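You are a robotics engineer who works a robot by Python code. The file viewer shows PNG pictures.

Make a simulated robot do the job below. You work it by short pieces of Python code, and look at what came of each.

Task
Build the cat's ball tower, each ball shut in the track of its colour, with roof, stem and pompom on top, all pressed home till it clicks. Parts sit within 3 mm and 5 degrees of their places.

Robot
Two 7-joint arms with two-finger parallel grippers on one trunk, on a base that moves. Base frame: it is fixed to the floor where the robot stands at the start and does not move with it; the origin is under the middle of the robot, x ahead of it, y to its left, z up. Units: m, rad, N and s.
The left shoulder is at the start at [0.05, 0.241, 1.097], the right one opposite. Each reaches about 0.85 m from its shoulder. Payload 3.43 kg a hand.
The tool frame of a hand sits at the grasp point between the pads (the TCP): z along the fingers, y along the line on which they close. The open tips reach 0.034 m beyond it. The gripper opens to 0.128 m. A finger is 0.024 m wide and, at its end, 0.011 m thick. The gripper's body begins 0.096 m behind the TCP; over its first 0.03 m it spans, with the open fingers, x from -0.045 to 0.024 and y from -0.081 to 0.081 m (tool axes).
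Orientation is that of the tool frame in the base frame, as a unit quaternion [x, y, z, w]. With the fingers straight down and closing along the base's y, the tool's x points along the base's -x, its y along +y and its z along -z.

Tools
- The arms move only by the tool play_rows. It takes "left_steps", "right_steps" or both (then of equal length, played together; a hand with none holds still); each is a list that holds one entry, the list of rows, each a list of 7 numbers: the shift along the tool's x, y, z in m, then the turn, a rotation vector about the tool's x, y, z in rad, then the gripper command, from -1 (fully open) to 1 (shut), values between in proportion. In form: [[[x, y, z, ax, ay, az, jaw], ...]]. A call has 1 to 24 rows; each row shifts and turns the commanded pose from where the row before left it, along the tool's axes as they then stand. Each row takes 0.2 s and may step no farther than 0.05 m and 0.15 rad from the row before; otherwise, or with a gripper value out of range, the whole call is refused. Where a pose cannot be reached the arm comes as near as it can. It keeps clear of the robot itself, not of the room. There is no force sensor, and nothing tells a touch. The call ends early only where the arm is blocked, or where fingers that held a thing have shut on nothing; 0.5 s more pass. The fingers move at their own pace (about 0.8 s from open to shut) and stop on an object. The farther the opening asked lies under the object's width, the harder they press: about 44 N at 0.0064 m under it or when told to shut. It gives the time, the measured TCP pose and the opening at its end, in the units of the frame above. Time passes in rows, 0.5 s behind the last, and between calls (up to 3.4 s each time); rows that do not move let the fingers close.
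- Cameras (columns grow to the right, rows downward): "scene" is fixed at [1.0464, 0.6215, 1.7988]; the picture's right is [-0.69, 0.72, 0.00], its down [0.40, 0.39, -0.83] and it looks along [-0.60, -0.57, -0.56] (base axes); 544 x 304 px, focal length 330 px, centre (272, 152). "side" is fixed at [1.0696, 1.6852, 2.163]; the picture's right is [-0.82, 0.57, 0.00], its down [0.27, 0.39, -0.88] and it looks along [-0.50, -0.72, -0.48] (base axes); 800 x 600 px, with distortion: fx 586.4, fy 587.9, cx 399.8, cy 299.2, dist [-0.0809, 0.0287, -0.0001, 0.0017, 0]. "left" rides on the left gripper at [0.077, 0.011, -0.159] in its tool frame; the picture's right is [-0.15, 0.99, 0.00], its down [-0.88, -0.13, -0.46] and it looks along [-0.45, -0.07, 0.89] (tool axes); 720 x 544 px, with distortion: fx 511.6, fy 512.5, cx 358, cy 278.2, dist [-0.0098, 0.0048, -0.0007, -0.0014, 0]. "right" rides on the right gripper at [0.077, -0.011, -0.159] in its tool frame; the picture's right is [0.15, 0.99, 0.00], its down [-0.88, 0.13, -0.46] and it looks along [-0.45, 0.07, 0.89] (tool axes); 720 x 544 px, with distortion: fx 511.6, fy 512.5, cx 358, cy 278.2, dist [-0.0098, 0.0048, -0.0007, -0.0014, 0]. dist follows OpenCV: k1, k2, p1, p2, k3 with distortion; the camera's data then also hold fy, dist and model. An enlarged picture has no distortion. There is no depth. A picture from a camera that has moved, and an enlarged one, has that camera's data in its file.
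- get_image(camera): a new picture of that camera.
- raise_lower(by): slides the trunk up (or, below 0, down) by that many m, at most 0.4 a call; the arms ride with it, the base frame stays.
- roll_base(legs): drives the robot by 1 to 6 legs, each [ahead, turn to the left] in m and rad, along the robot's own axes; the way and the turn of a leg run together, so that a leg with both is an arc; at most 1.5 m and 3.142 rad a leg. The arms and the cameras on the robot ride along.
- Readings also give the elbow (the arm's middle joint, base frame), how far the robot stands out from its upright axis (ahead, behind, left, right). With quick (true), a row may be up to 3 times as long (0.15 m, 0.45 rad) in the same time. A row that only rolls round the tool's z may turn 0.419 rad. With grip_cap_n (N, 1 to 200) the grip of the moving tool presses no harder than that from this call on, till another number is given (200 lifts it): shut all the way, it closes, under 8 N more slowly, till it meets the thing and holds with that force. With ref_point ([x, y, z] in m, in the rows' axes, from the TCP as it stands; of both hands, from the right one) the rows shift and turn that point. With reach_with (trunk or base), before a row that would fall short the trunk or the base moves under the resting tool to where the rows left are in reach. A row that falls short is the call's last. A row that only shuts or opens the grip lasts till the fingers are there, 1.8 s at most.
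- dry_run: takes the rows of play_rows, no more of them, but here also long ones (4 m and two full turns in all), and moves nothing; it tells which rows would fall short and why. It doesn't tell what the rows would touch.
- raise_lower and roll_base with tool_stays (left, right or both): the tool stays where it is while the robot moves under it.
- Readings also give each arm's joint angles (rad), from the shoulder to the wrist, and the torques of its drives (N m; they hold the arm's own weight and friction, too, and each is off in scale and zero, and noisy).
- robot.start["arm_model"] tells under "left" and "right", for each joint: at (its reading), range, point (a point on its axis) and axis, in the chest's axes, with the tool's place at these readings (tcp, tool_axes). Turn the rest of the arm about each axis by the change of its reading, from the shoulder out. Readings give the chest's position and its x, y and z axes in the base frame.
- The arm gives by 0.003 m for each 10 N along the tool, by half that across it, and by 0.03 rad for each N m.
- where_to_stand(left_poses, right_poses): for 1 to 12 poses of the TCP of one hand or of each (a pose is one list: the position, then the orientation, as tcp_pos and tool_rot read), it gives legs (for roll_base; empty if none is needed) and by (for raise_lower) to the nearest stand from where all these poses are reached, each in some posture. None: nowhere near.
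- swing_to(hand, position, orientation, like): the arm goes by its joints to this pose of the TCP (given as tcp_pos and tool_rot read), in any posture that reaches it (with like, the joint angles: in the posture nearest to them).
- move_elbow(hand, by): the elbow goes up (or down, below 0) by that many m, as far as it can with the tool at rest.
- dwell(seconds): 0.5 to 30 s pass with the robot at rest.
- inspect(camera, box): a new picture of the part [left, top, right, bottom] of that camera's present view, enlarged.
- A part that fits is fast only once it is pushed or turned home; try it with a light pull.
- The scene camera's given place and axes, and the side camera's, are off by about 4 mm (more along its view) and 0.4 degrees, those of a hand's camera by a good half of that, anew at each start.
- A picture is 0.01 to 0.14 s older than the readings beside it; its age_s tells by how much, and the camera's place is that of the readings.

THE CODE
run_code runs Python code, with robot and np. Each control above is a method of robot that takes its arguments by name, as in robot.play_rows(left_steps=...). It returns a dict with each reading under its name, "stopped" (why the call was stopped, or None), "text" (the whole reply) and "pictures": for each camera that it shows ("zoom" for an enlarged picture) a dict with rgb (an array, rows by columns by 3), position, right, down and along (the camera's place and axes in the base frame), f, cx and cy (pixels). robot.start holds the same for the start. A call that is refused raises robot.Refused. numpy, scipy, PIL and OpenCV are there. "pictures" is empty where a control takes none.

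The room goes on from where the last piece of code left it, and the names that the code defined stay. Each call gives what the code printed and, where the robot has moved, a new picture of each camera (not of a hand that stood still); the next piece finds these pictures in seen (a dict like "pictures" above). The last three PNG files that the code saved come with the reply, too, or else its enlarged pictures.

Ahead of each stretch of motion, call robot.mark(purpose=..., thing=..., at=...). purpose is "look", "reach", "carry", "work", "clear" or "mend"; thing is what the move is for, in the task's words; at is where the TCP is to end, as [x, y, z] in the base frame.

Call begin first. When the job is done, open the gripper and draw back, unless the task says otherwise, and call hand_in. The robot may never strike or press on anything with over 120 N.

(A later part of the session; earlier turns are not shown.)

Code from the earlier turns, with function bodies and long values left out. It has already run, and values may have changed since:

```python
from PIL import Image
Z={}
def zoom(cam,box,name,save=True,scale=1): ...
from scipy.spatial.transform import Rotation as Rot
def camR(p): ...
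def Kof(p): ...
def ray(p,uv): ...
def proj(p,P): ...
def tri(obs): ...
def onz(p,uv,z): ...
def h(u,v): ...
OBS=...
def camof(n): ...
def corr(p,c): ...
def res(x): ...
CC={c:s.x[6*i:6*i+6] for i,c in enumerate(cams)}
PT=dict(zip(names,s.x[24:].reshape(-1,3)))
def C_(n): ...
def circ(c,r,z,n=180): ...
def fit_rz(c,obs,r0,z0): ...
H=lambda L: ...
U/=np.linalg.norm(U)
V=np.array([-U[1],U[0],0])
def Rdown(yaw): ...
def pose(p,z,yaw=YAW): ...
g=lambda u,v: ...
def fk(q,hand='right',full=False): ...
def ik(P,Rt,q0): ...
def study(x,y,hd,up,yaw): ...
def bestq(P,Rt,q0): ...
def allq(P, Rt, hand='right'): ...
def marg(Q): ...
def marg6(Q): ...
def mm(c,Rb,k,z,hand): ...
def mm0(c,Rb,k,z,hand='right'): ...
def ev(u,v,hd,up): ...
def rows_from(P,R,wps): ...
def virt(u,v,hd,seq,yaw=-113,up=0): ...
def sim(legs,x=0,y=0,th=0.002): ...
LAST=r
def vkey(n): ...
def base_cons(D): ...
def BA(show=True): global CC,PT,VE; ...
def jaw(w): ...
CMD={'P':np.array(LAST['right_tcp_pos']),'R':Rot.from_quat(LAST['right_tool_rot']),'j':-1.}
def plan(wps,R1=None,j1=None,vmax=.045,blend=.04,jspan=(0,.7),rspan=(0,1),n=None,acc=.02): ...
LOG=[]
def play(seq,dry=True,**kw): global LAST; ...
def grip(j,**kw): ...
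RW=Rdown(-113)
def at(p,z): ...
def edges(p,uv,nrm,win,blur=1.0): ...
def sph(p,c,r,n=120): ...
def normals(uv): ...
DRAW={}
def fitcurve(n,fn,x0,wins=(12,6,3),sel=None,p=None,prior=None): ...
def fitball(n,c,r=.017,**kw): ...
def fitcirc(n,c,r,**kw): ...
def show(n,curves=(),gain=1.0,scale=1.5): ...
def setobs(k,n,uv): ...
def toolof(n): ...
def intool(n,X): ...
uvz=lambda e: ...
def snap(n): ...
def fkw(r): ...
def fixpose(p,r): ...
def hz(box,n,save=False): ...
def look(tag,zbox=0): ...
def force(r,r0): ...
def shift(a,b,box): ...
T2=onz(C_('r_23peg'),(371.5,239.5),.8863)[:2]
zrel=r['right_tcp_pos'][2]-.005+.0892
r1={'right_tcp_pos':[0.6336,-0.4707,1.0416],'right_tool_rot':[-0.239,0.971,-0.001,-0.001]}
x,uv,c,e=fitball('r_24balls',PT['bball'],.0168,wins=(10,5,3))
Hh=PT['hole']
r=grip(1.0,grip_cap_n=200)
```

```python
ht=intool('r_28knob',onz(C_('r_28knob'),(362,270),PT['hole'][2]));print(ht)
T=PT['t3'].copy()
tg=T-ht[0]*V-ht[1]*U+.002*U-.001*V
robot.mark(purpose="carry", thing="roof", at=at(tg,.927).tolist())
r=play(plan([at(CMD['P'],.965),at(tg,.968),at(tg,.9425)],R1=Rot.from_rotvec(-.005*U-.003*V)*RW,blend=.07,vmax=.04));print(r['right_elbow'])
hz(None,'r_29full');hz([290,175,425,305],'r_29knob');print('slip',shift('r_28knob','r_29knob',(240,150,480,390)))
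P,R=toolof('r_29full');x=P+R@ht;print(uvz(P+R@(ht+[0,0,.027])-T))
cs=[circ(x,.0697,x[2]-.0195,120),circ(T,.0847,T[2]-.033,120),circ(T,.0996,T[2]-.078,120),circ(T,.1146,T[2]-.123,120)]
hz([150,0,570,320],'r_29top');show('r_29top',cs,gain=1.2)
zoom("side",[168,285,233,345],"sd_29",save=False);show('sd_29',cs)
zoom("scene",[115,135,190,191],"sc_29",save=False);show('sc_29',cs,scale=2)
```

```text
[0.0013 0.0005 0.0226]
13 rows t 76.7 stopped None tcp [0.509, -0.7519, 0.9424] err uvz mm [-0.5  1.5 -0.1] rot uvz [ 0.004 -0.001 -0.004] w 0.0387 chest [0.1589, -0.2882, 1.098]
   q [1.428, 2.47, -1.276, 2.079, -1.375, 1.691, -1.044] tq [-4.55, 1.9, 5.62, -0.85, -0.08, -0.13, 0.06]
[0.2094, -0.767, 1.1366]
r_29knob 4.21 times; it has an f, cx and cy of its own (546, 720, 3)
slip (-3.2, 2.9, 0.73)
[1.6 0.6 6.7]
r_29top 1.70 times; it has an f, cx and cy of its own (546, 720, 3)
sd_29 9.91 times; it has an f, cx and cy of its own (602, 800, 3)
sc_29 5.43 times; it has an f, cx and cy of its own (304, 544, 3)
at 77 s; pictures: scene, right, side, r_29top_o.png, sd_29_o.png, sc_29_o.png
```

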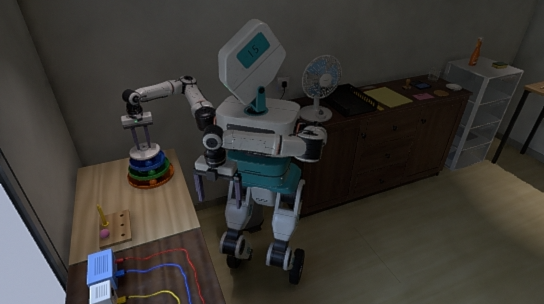

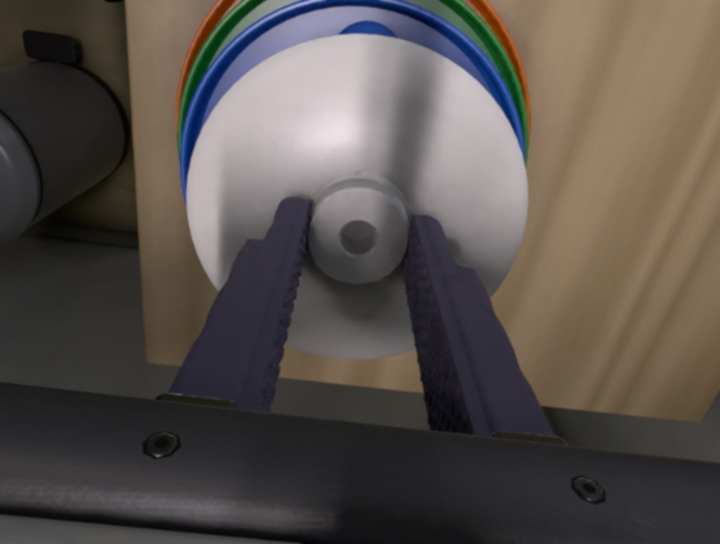

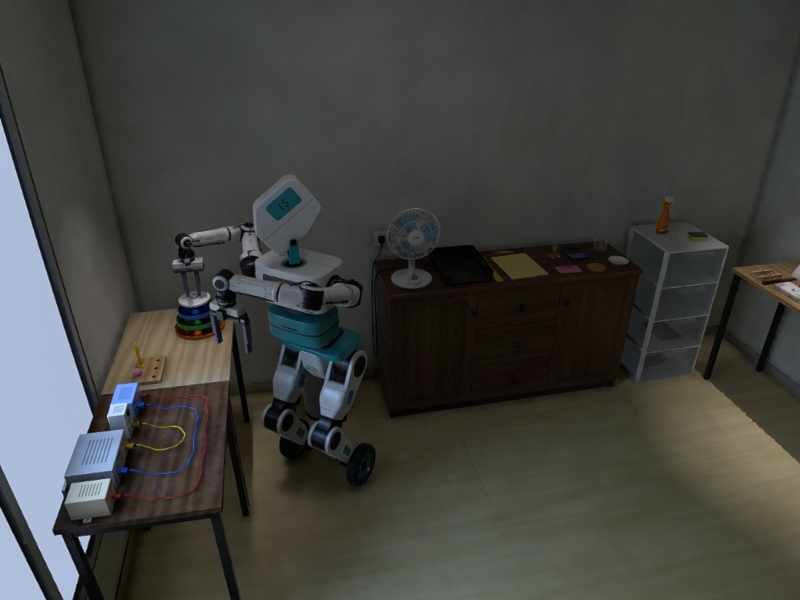

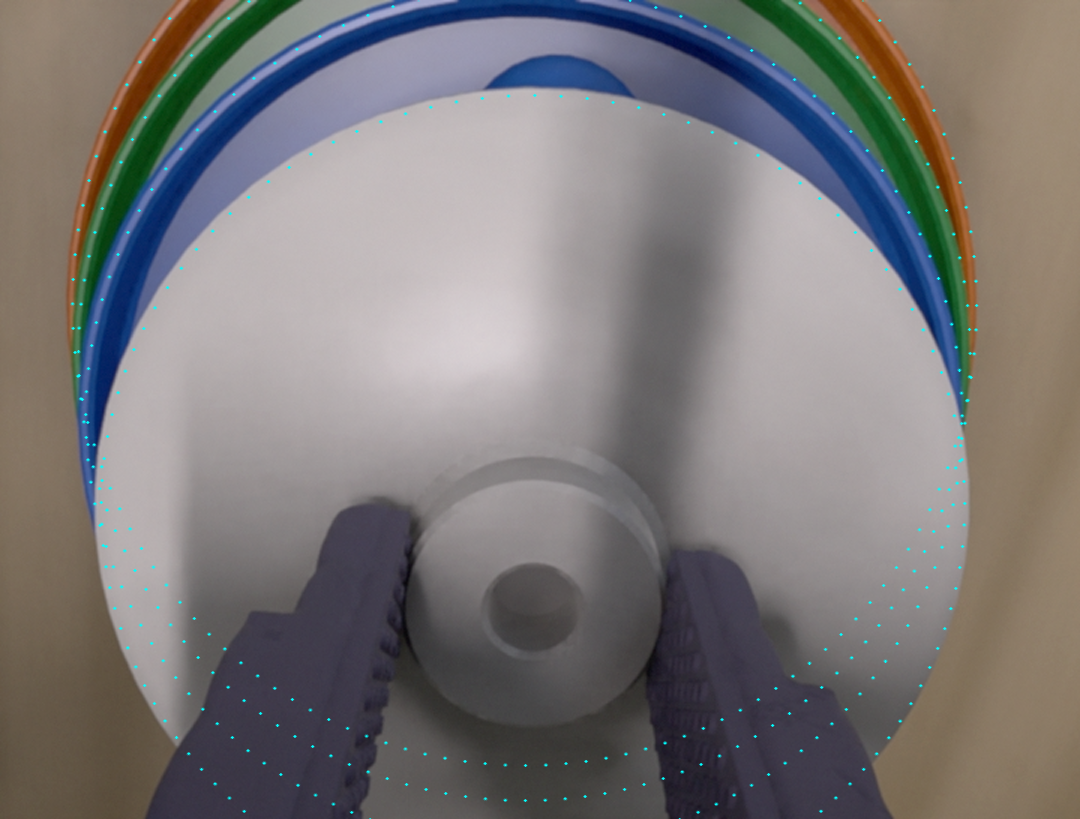

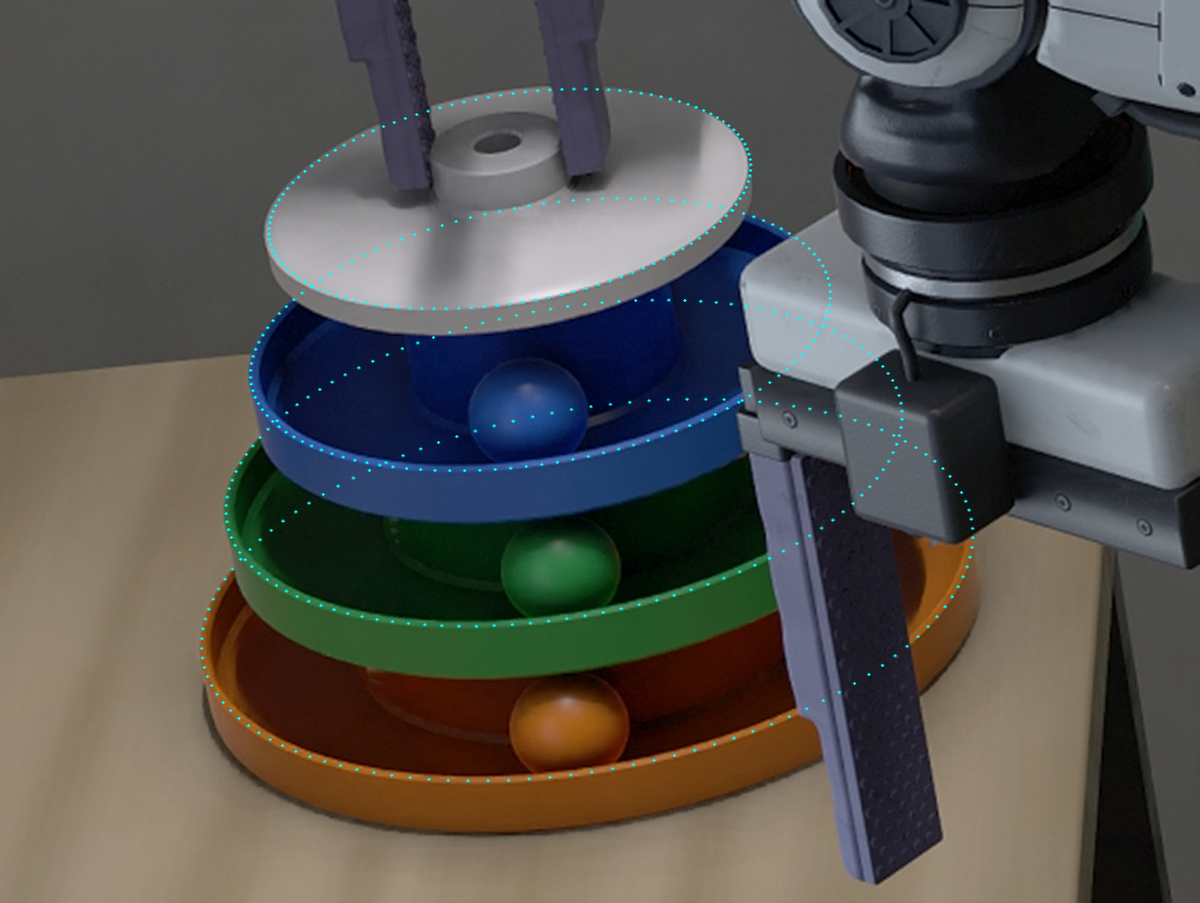

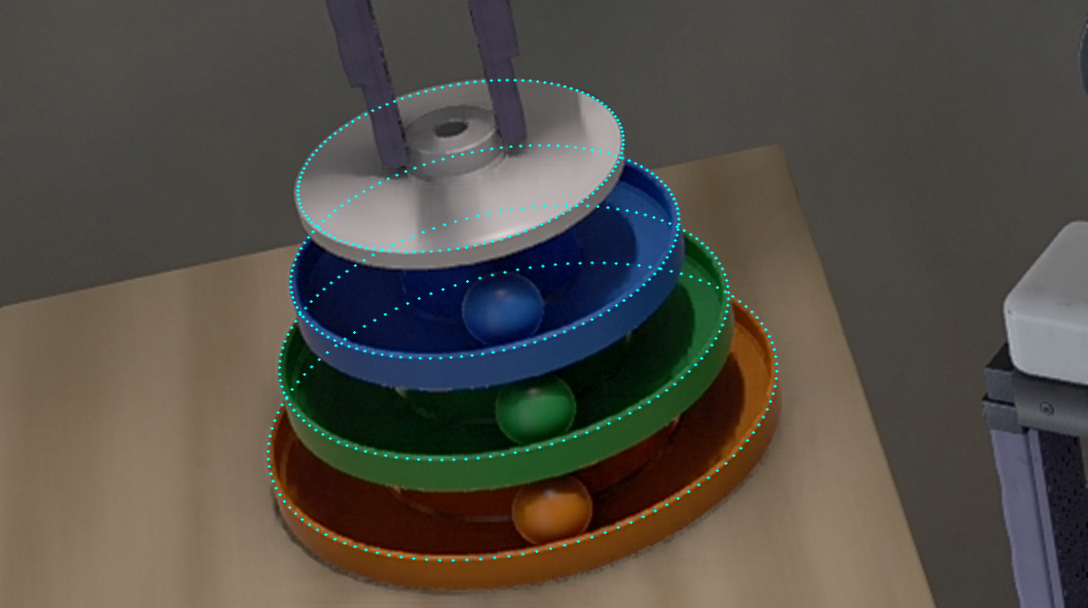

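```python
rfree=LAST
Pn=CMD['P']-.0013*U-.0004*V
r=play([(at(Pn+.0005*U,.9405),CMD['R'],1.),(at(Pn,.9375),CMD['R'],1.),(at(Pn,.9345),CMD['R'],1.),(at(Pn,.9315),CMD['R'],1.)])
hz(None,'r_30full');P,R=toolof('r_30full');print(uvz(P+R@(ht+[0,0,.027])-T),force(r,rfree))
if r['right_tcp_pos'][2]<.9328:
    robot.mark(purpose="work", thing="roof (press home)", at=at(CMD['P'],.927).tolist())
    r=play(plan([at(CMD['P'],.9155)],vmax=.006));print('force on hand',force(r,rfree));zs=r['right_tcp_pos'][2]
    hz([290,175,425,305],'r_31knob');print('slip',shift('r_29knob','r_31knob',(240,150,480,390)))
    look('31',10)
```

```text
4 rows t 77.8 stopped None tcp [0.5062, -0.7508, 0.9295] err uvz mm [-2.2  1.8 -2. ] rot uvz [ 0.003 -0.003 -0.004] w 0.0387 chest [0.1589, -0.2881, 1.098]
   q [1.436, 2.482, -1.316, 2.094, -1.395, 1.662, -1.047] tq [-4.32, 2.21, 6.16, -0.79, -0.12, 0.01, 0.04]
[-0.9  0.3 -6.3] [ 0.5  0.2 -2.2]
5 rows t 79.2 stopped None tcp [0.5069, -0.7503, 0.9266] err uvz mm [-1.8  2.6 11.1] rot uvz [ 0.002 -0.009 -0.009] w 0.0388 chest [0.1576, -0.2862, 1.0968]
   q [1.452, 2.48, -1.332, 2.094, -1.412, 1.658, -1.044] tq [-6.5, -0.26, -2.08, 0.61, -0.31, 0.07, -0.22]
force on hand [-0.3  0.5 27.5]
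r_31knob 4.21 times; it has an f, cx and cy of its own (546, 720, 3)
slip (-0.2, 7.5, 0.98)
sd_31 9.91 times; it has an f, cx and cy of its own (602, 800, 3)
sc_31 5.43 times; it has an f, cx and cy of its own (304, 544, 3)
at 79 s; pictures: scene, right, side, sd_31.png, sc_31.png
```

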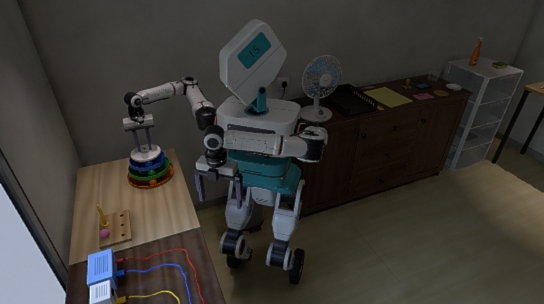

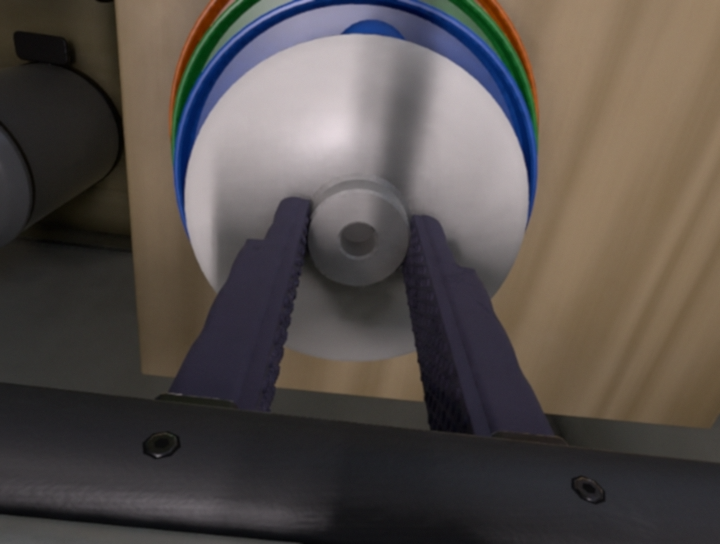

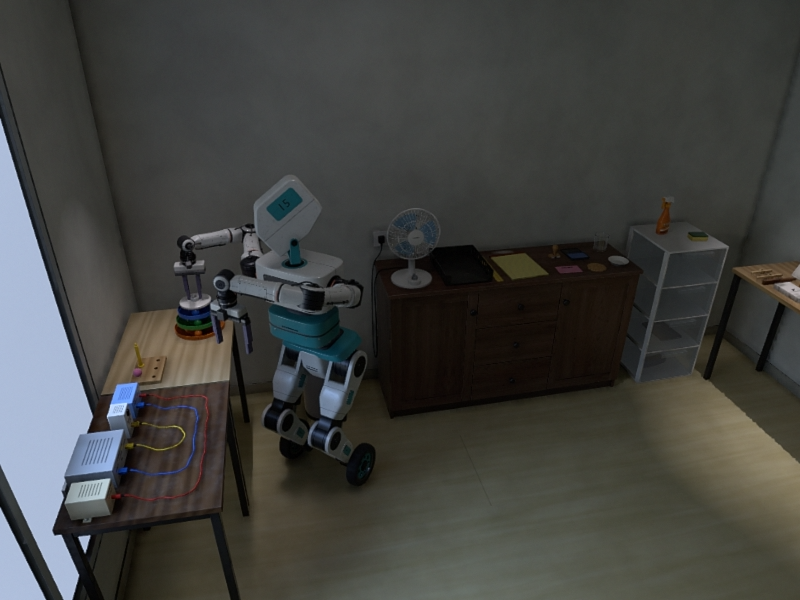

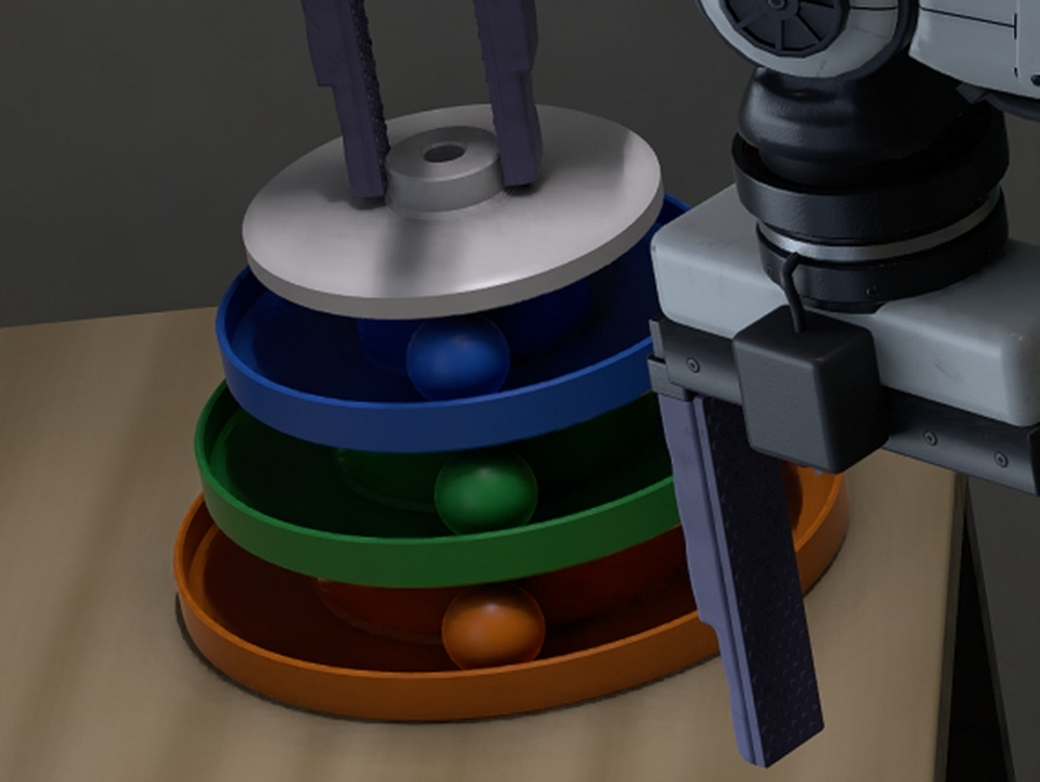

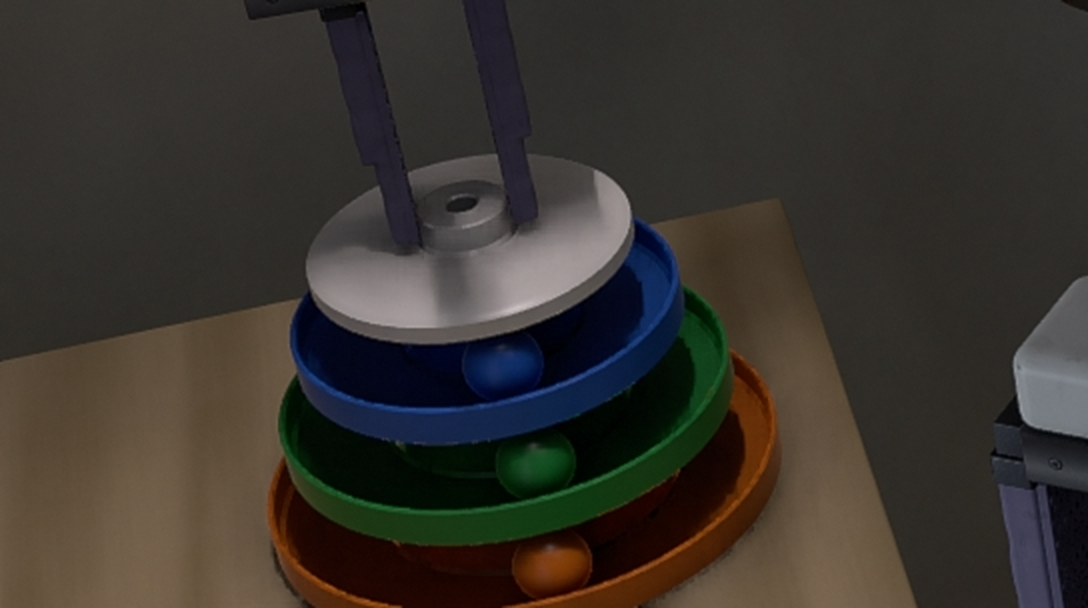

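```python
robot.mark(purpose="work", thing="roof (light pull to check)", at=at(CMD['P'],zs+.005).tolist())
r=play(plan([at(CMD['P'],zs+.0078)],vmax=.007));print('force on hand',force(r,rfree))
look('32',10)
print('orange',shift('sd_31','sd_32',(135,450,300,545)),'green',shift('sd_31','sd_32',(150,340,300,440)),'blue',shift('sd_31','sd_32',(160,240,300,340)),'roof',shift('sd_31','sd_32',(300,95,385,165)))
```

```text
5 rows t 80.6 stopped None tcp [0.5062, -0.7537, 0.9311] err uvz mm [-1.1 -0.8 -3.3] rot uvz [-0.002  0.    -0.   ] w 0.0387 chest [0.1592, -0.2889, 1.0958]
   q [1.436, 2.478, -1.304, 2.089, -1.395, 1.679, -1.051] tq [-4.05, 2.21, 7.8, -1.23, 0.06, 0.01, -0.02]
force on hand [ 0.7 -0.3 -8.2]
sd_32 9.91 times; it has an f, cx and cy of its own (602, 800, 3)
sc_32 5.43 times; it has an f, cx and cy of its own (304, 544, 3)
orange (1.7, -11.1, 0.94) green (1.8, -11.1, 0.99) blue (0.9, -11.2, 0.99) roof (-1.4, -12.4, 0.98)
at 81 s; pictures: scene, right, side, sd_32.png, sc_32.png
```

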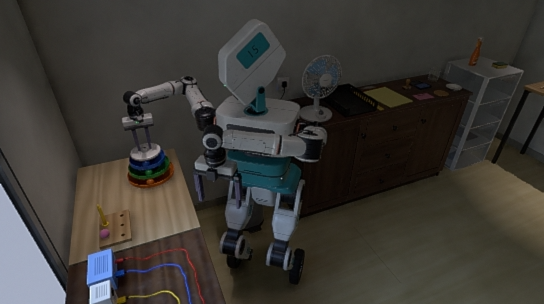

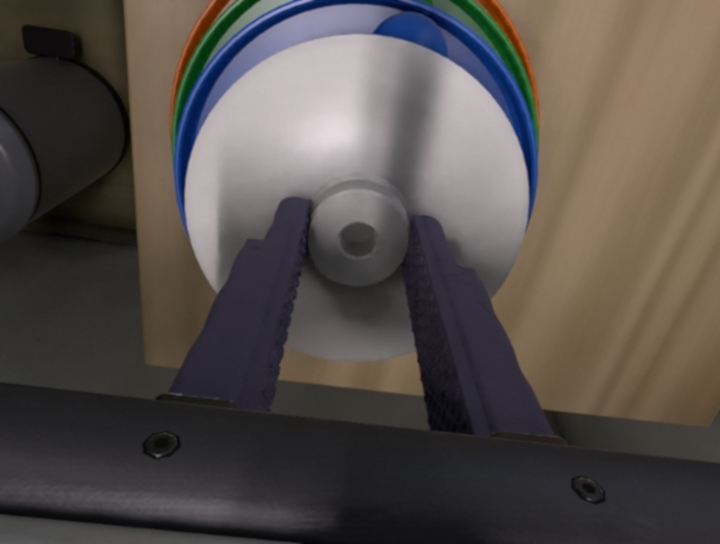

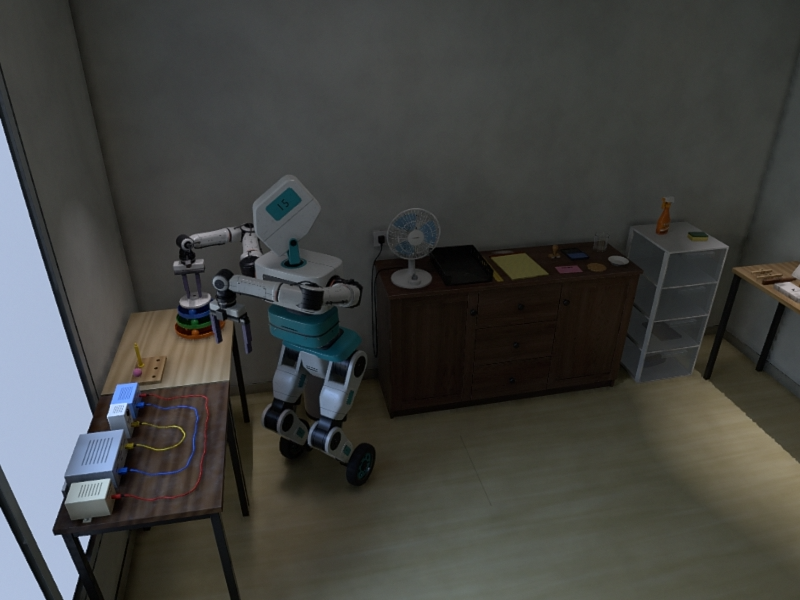

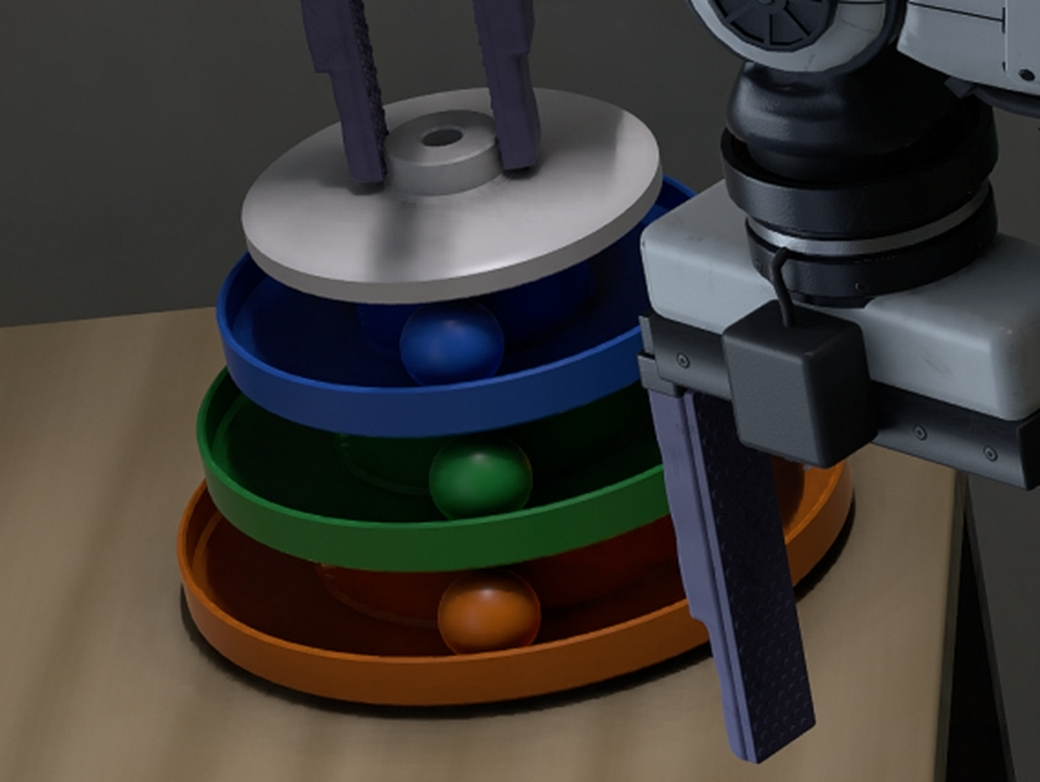

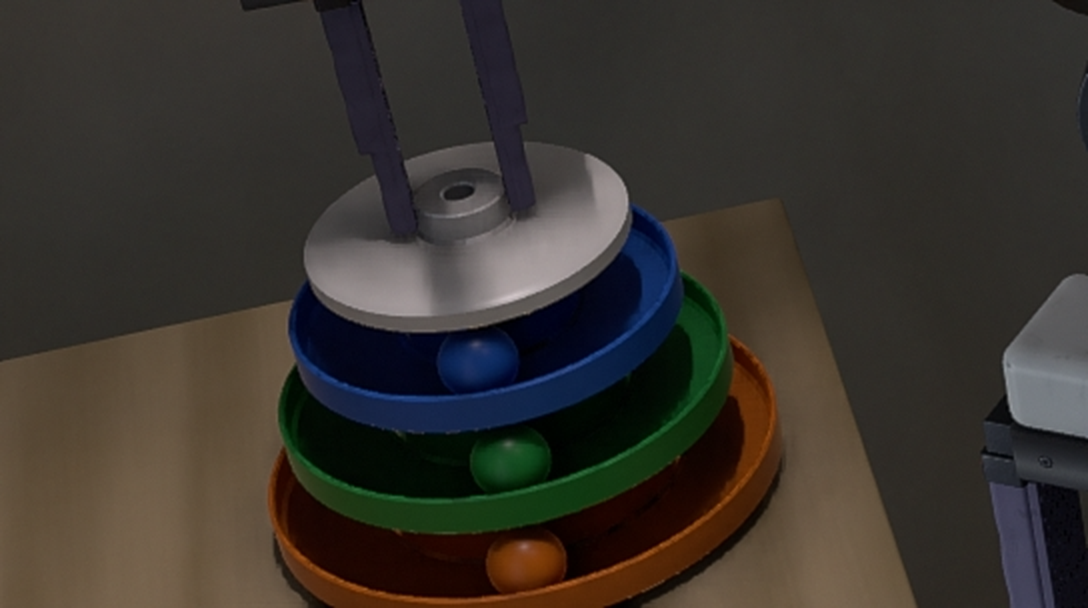

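```python
robot.mark(purpose="clear", thing="roof", at=at(CMD['P'],.965).tolist())
r=play(plan([at(CMD['P'],.9275)],vmax=.007))
grip(jaw(.054))
hz(None,'r_33full');hz([290,175,425,305],'r_33knob',save=True)
tgt=at(PT['collar'],.813)+.0012*U-.001*V
robot.mark(purpose="reach", thing="stem", at=tgt.tolist())
r=play(plan([at(CMD['P'],.985),at(tgt,.958),tgt],R1=RW,j1=jaw(.040),jspan=(.2,.5),rspan=(.2,.6),blend=.035));print(r['right_elbow'])
hz(None,'r_34full');hz([290,150,425,270],'r_34collar',save=True);hz([290,320,425,430],'r_34tip',save=True)
print([proj(C_(n),PT[k]) for n,k in (('r_34collar','collar'),('r_34tip','stemtop'))],intool('r_34full',PT['collar']))
```

```text
3 rows t 82.4 stopped None tcp [0.5059, -0.7533, 0.9268] err uvz mm [-1.5 -0.6 -0.7] rot uvz [ 0.001 -0.004 -0.   ] w 0.0387 chest [0.1589, -0.2886, 1.0959]
   q [1.443, 2.485, -1.323, 2.098, -1.405, 1.66, -1.052] tq [-4.26, 1.88, 6.74, -1.0, -0.13, -0.07, -0.03]
1 rows t 83.2 stopped None tcp [0.5046, -0.7524, 0.9275] err uvz mm [-3.1 -0.3  0. ] rot uvz [ 0.001 -0.004 -0.   ] w 0.0533 chest [0.1589, -0.2885, 1.0959]
   q [1.443, 2.487, -1.323, 2.101, -1.405, 1.66, -1.052] tq [-5.35, 1.04, 6.03, -1.22, -0.02, 0.08, 0.01]
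r_33knob 4.21 times; it has an f, cx and cy of its own (546, 720, 3)
15 rows t 86.6 stopped None tcp [0.8236, -0.5631, 0.8148] err uvz mm [-0.9 -1.4  1.8] rot uvz [-0.002 -0.003 -0.002] w 0.0418 chest [0.1589, -0.2886, 1.0955]
   q [1.019, 1.215, -0.944, 1.255, -1.78, 1.611, -0.707] tq [8.94, 6.12, 5.79, 1.05, -0.06, -0.05, 0.0]
[0.5484, -0.6751, 1.0401]
r_34collar 4.56 times; it has an f, cx and cy of its own (546, 720, 3)
r_34tip 4.96 times; it has an f, cx and cy of its own (546, 720, 3)
[array([[352.1312, 275.5323]]), array([[356.1323, 209.8354]])] [ 0.0024 -0.0007  0.0515]
at 87 s; pictures: scene, right, side, r_33knob.png, r_34collar.png, r_34tip.png
```

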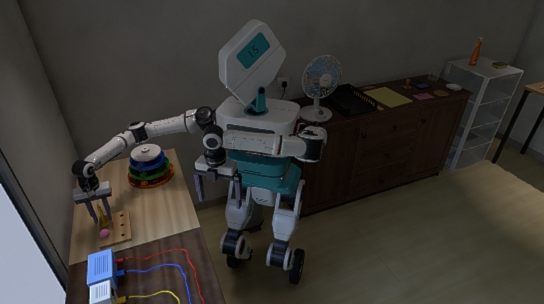

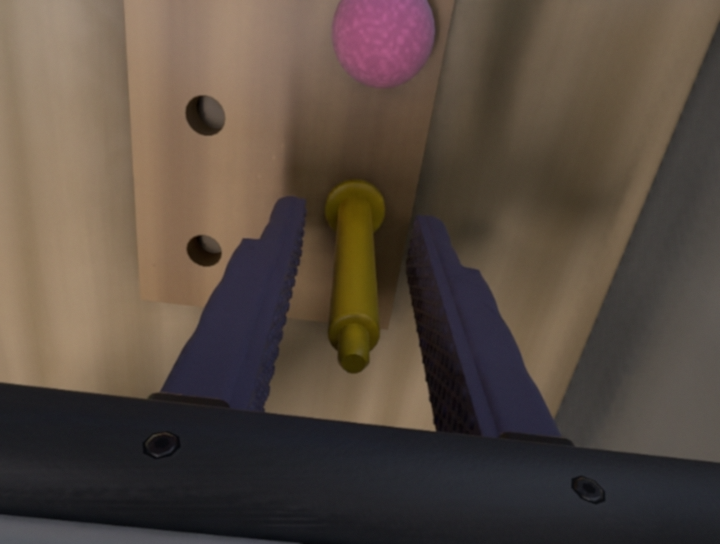

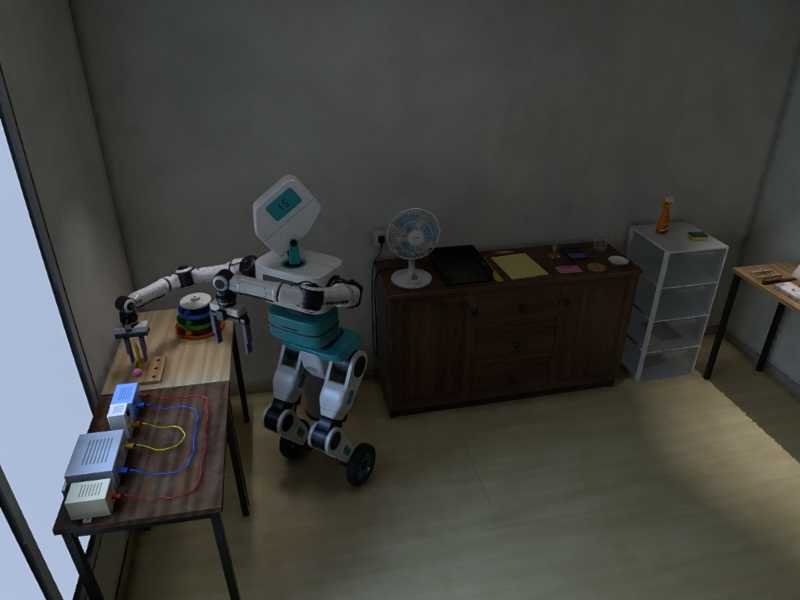

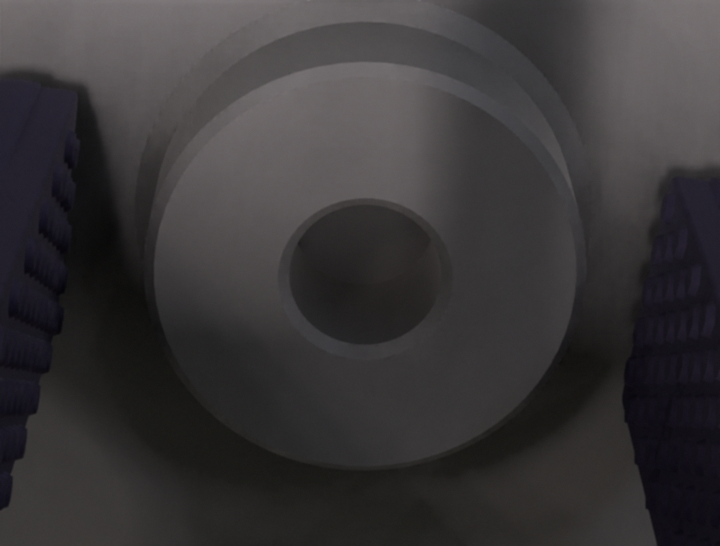

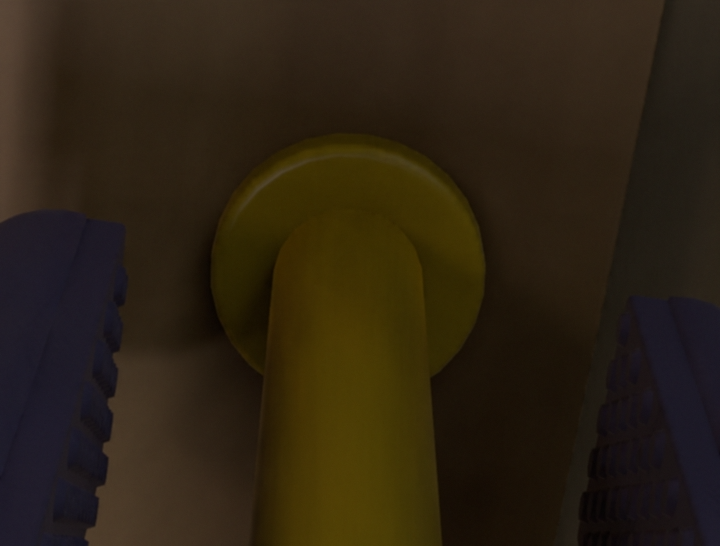

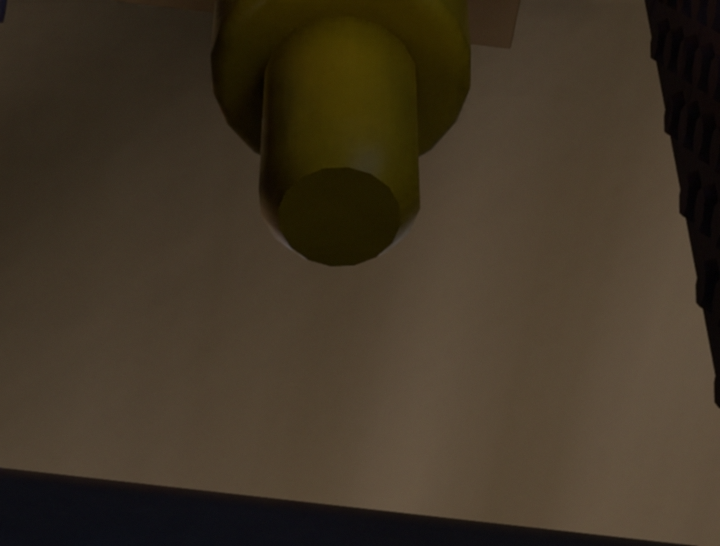

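```python
setobs('collar','r_34collar',(348,278));setobs('stemtop','r_34tip',(339,217))
hz([320,0,450,100],'r_34pom');x,uv,c,e=fitball('r_34pom',PT['pom'],.018,wins=(25,10,4));print(x,uv,c,e);setobs('pom','r_34pom',uv);DRAW.clear()
zoom("side",[178,285,218,315],"sd_34");zoom("scene",[128,138,168,162],"sc_34",scale=2)
Pg=CMD['P']-.0014*U+.0015*V
r=play([(Pg,RW,jaw(.028)),(Pg,RW,1.)],grip_cap_n=200)
hz(None,'r_35full');hz([290,150,425,270],'r_35collar');hz([290,320,425,430],'r_35tip')
Image.fromarray(np.hstack([(255*(Z[n]['rgb']/255.)**.6).astype(np.uint8) for n in ('r_35collar','r_35tip')])).save('stem35.png')
```

```text
r_34pom 5.45 times; it has an f, cx and cy of its own (546, 720, 3)
[ 0.8511 -0.4961  0.7748] [347.4812 184.4122] 81 0.54
sd_34 15.05 times; it has an f, cx and cy of its own (602, 800, 3)
sc_34 12.67 times; it has an f, cx and cy of its own (304, 544, 3)
2 rows t 87.4 stopped None tcp [0.823, -0.5601, 0.8134] err uvz mm [-1.3 -0.3  0.4] rot uvz [-0.002 -0.003 -0.002] w 0.0128 chest [0.1589, -0.2885, 1.0954]
   q [1.019, 1.211, -0.944, 1.26, -1.782, 1.613, -0.7] tq [10.01, 6.03, 6.22, 1.11, -0.03, 0.0, -0.03]
r_35collar 4.56 times; it has an f, cx and cy of its own (546, 720, 3)
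r_35tip 4.96 times; it has an f, cx and cy of its own (546, 720, 3)
at 87 s; pictures: scene, right, side, sd_34.png, sc_34.png, stem35.png
```

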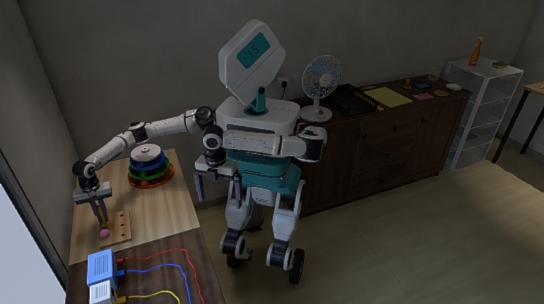

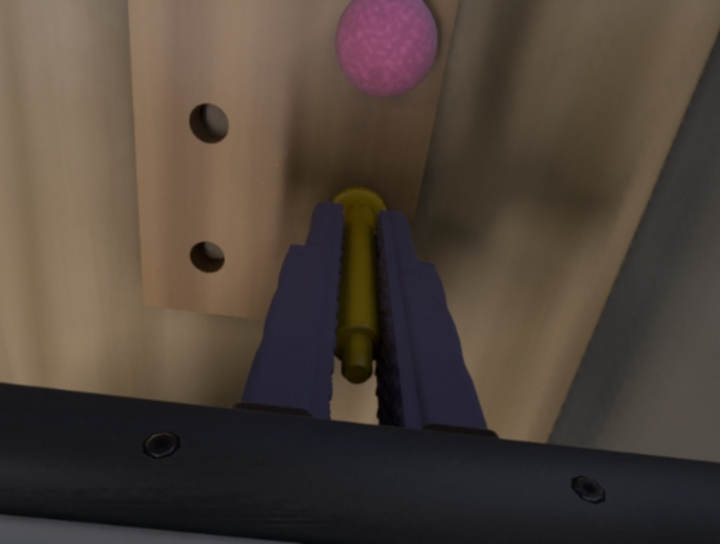

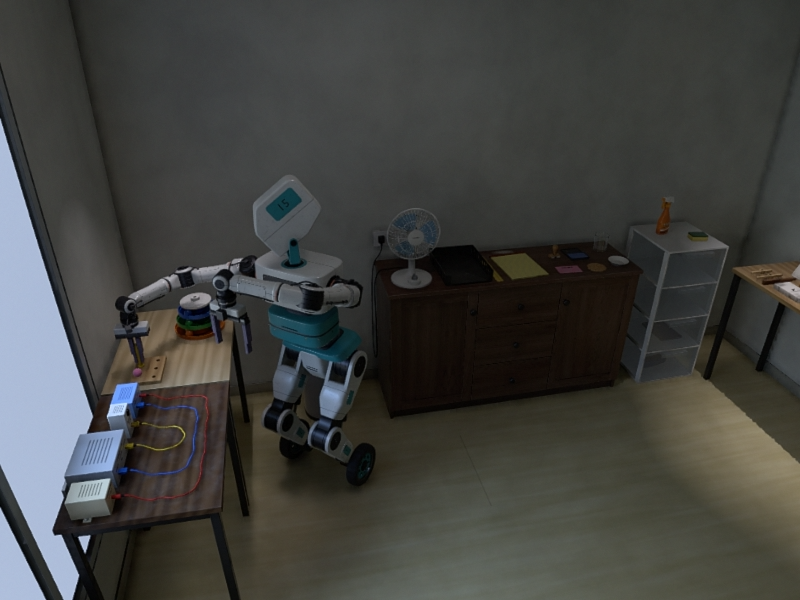

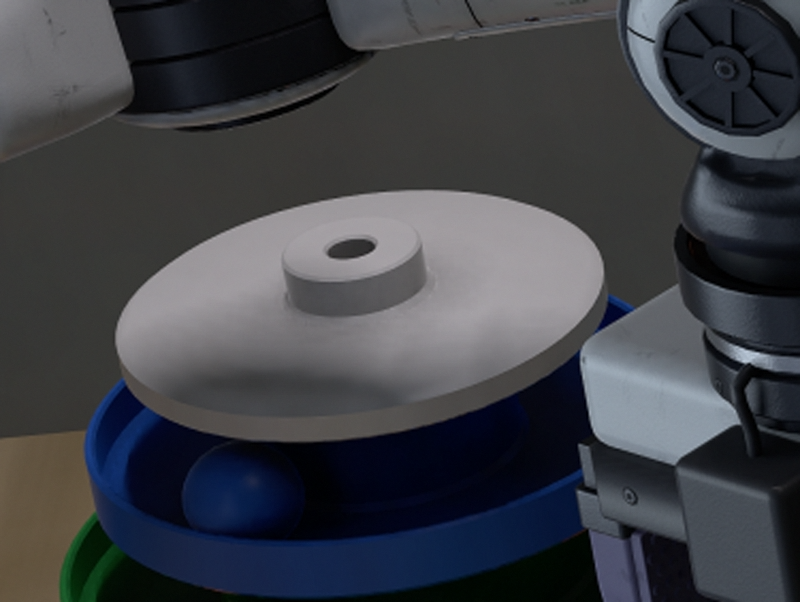

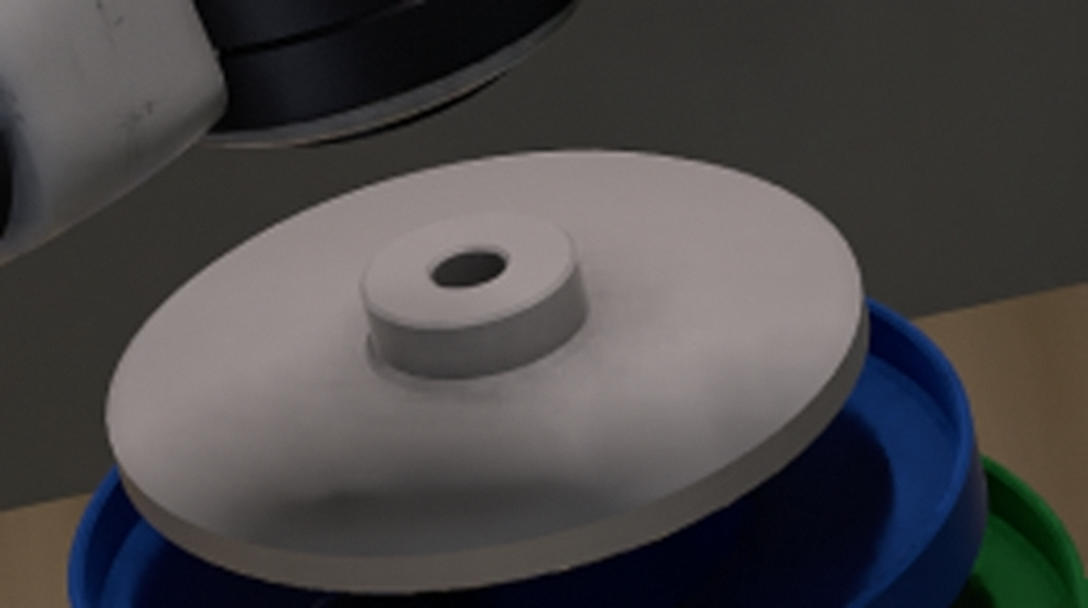

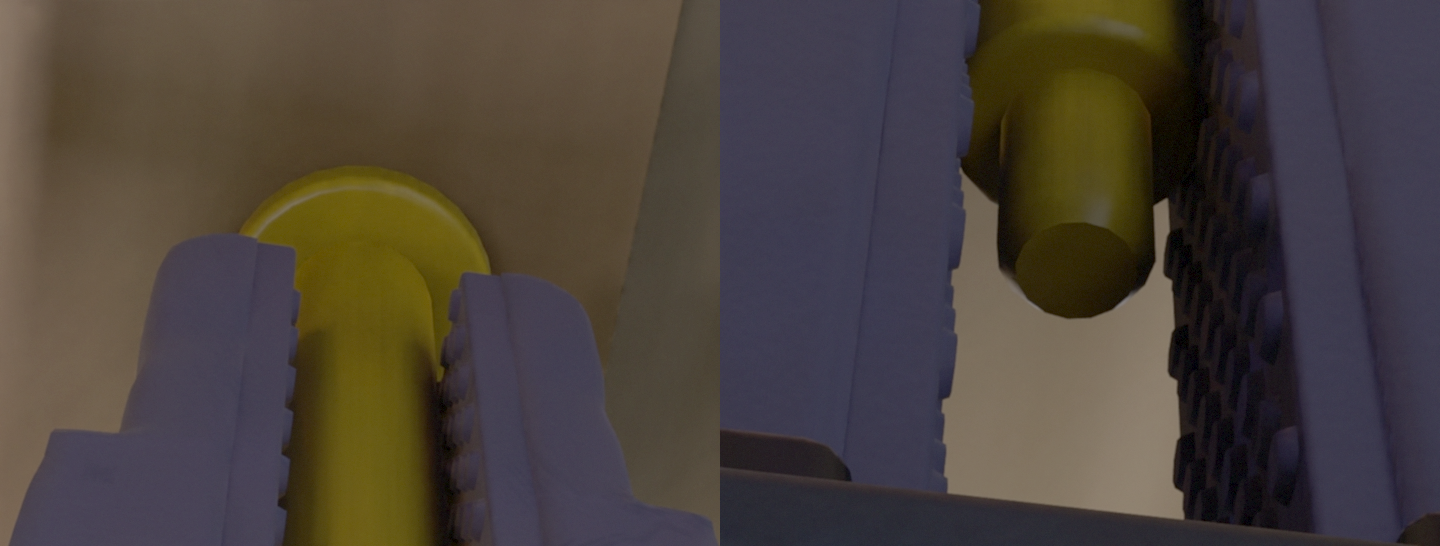

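```python
OBS['t4']=[('r_33knob',(365,280)),('sd_34',(351,247)),('sc_34',h(469,267))];BA(False);print(PT['t4'],PT['collar'],PT['stemtop'],PT['pom'],PT['brd1'])
ct=intool('r_35collar',onz(C_('r_35collar'),(357,309),PT['collar'][2]));tt=intool('r_35tip',onz(C_('r_35tip'),(357,271),PT['stemtop'][2]));print(ct,tt)
pin=ct+(ct-tt)/np.linalg.norm(ct-tt)*.018
T=PT['t4'].copy();tg=T-pin[0]*V-pin[1]*U+.0012*U-.0005*V
robot.mark(purpose="carry", thing="stem", at=at(tg,.959).tolist())
r=play(plan([at(CMD['P'],.96),at(tg,1.012),at(tg,.981)],R1=Rot.from_rotvec(-.004*U)*RW,rspan=(.3,.8),blend=.06,vmax=.042));print(r['right_elbow'])
hz(None,'r_36full');hz([290,120,425,240],'r_36collar');hz([290,320,425,430],'r_36tip');print('slip',shift('r_35tip','r_36tip',(270,180,440,340)))
P,R=toolof('r_36full');print('pin-hole',uvz(P+R@pin-T));c=P+R@ct
cs=[circ(T,.02,T[2]-.001,60),circ(T,.007,T[2],30),circ(c,.014,c[2]-.001,40)]
show('r_36collar',cs,gain=1.3)
zoom("side",[182,282,212,307],"sd_36",save=False);show('sd_36',cs[:1]+cs[2:],gain=1.3,scale=1.2)
zoom("scene",[133,136,161,156],"sc_36",save=False);show('sc_36',cs[:1]+cs[2:],gain=1.3,scale=2)
```

```text
cost 13.122139672833642 right [ 0.0005 -0.0006  0.0007 -0.0008 -0.0004  0.0007] [0.0007 0.001  0.0019 0.002  0.0019 0.0018]
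[ 0.5066 -0.7522  0.9062] [ 0.8243 -0.5611  0.763 ] [ 0.8243 -0.5607  0.872 ] [ 0.8516 -0.4963  0.7753] [ 0.7141 -0.5791  0.7593]
[-0.0005  0.0004  0.0506] [-0.0002  0.0006 -0.0583]
15 rows t 90.8 stopped None tcp [0.5057, -0.7521, 0.9807] err uvz mm [-1.8 -0.3 -0.3] rot uvz [ 0.002 -0.003 -0.   ] w 0.0128 chest [0.159, -0.2885, 1.096]
   q [1.328, 2.485, -1.131, 2.04, -1.269, 1.735, -1.063] tq [-4.73, 2.52, 5.84, -1.56, -0.02, -0.01, 0.04]
[0.2121, -0.7637, 1.1639]
r_36collar 4.56 times; it has an f, cx and cy of its own (546, 720, 3)
r_36tip 4.96 times; it has an f, cx and cy of its own (546, 720, 3)
slip (-0.8, 1.2, 0.95)
pin-hole [-0.4 -0.7  5.9]
sd_36 15.05 times; it has an f, cx and cy of its own (602, 800, 3)
sc_36 15.20 times; it has an f, cx and cy of its own (304, 544, 3)
at 91 s; pictures: scene, right, side, r_36collar_o.png, sd_36_o.png, sc_36_o.png
```

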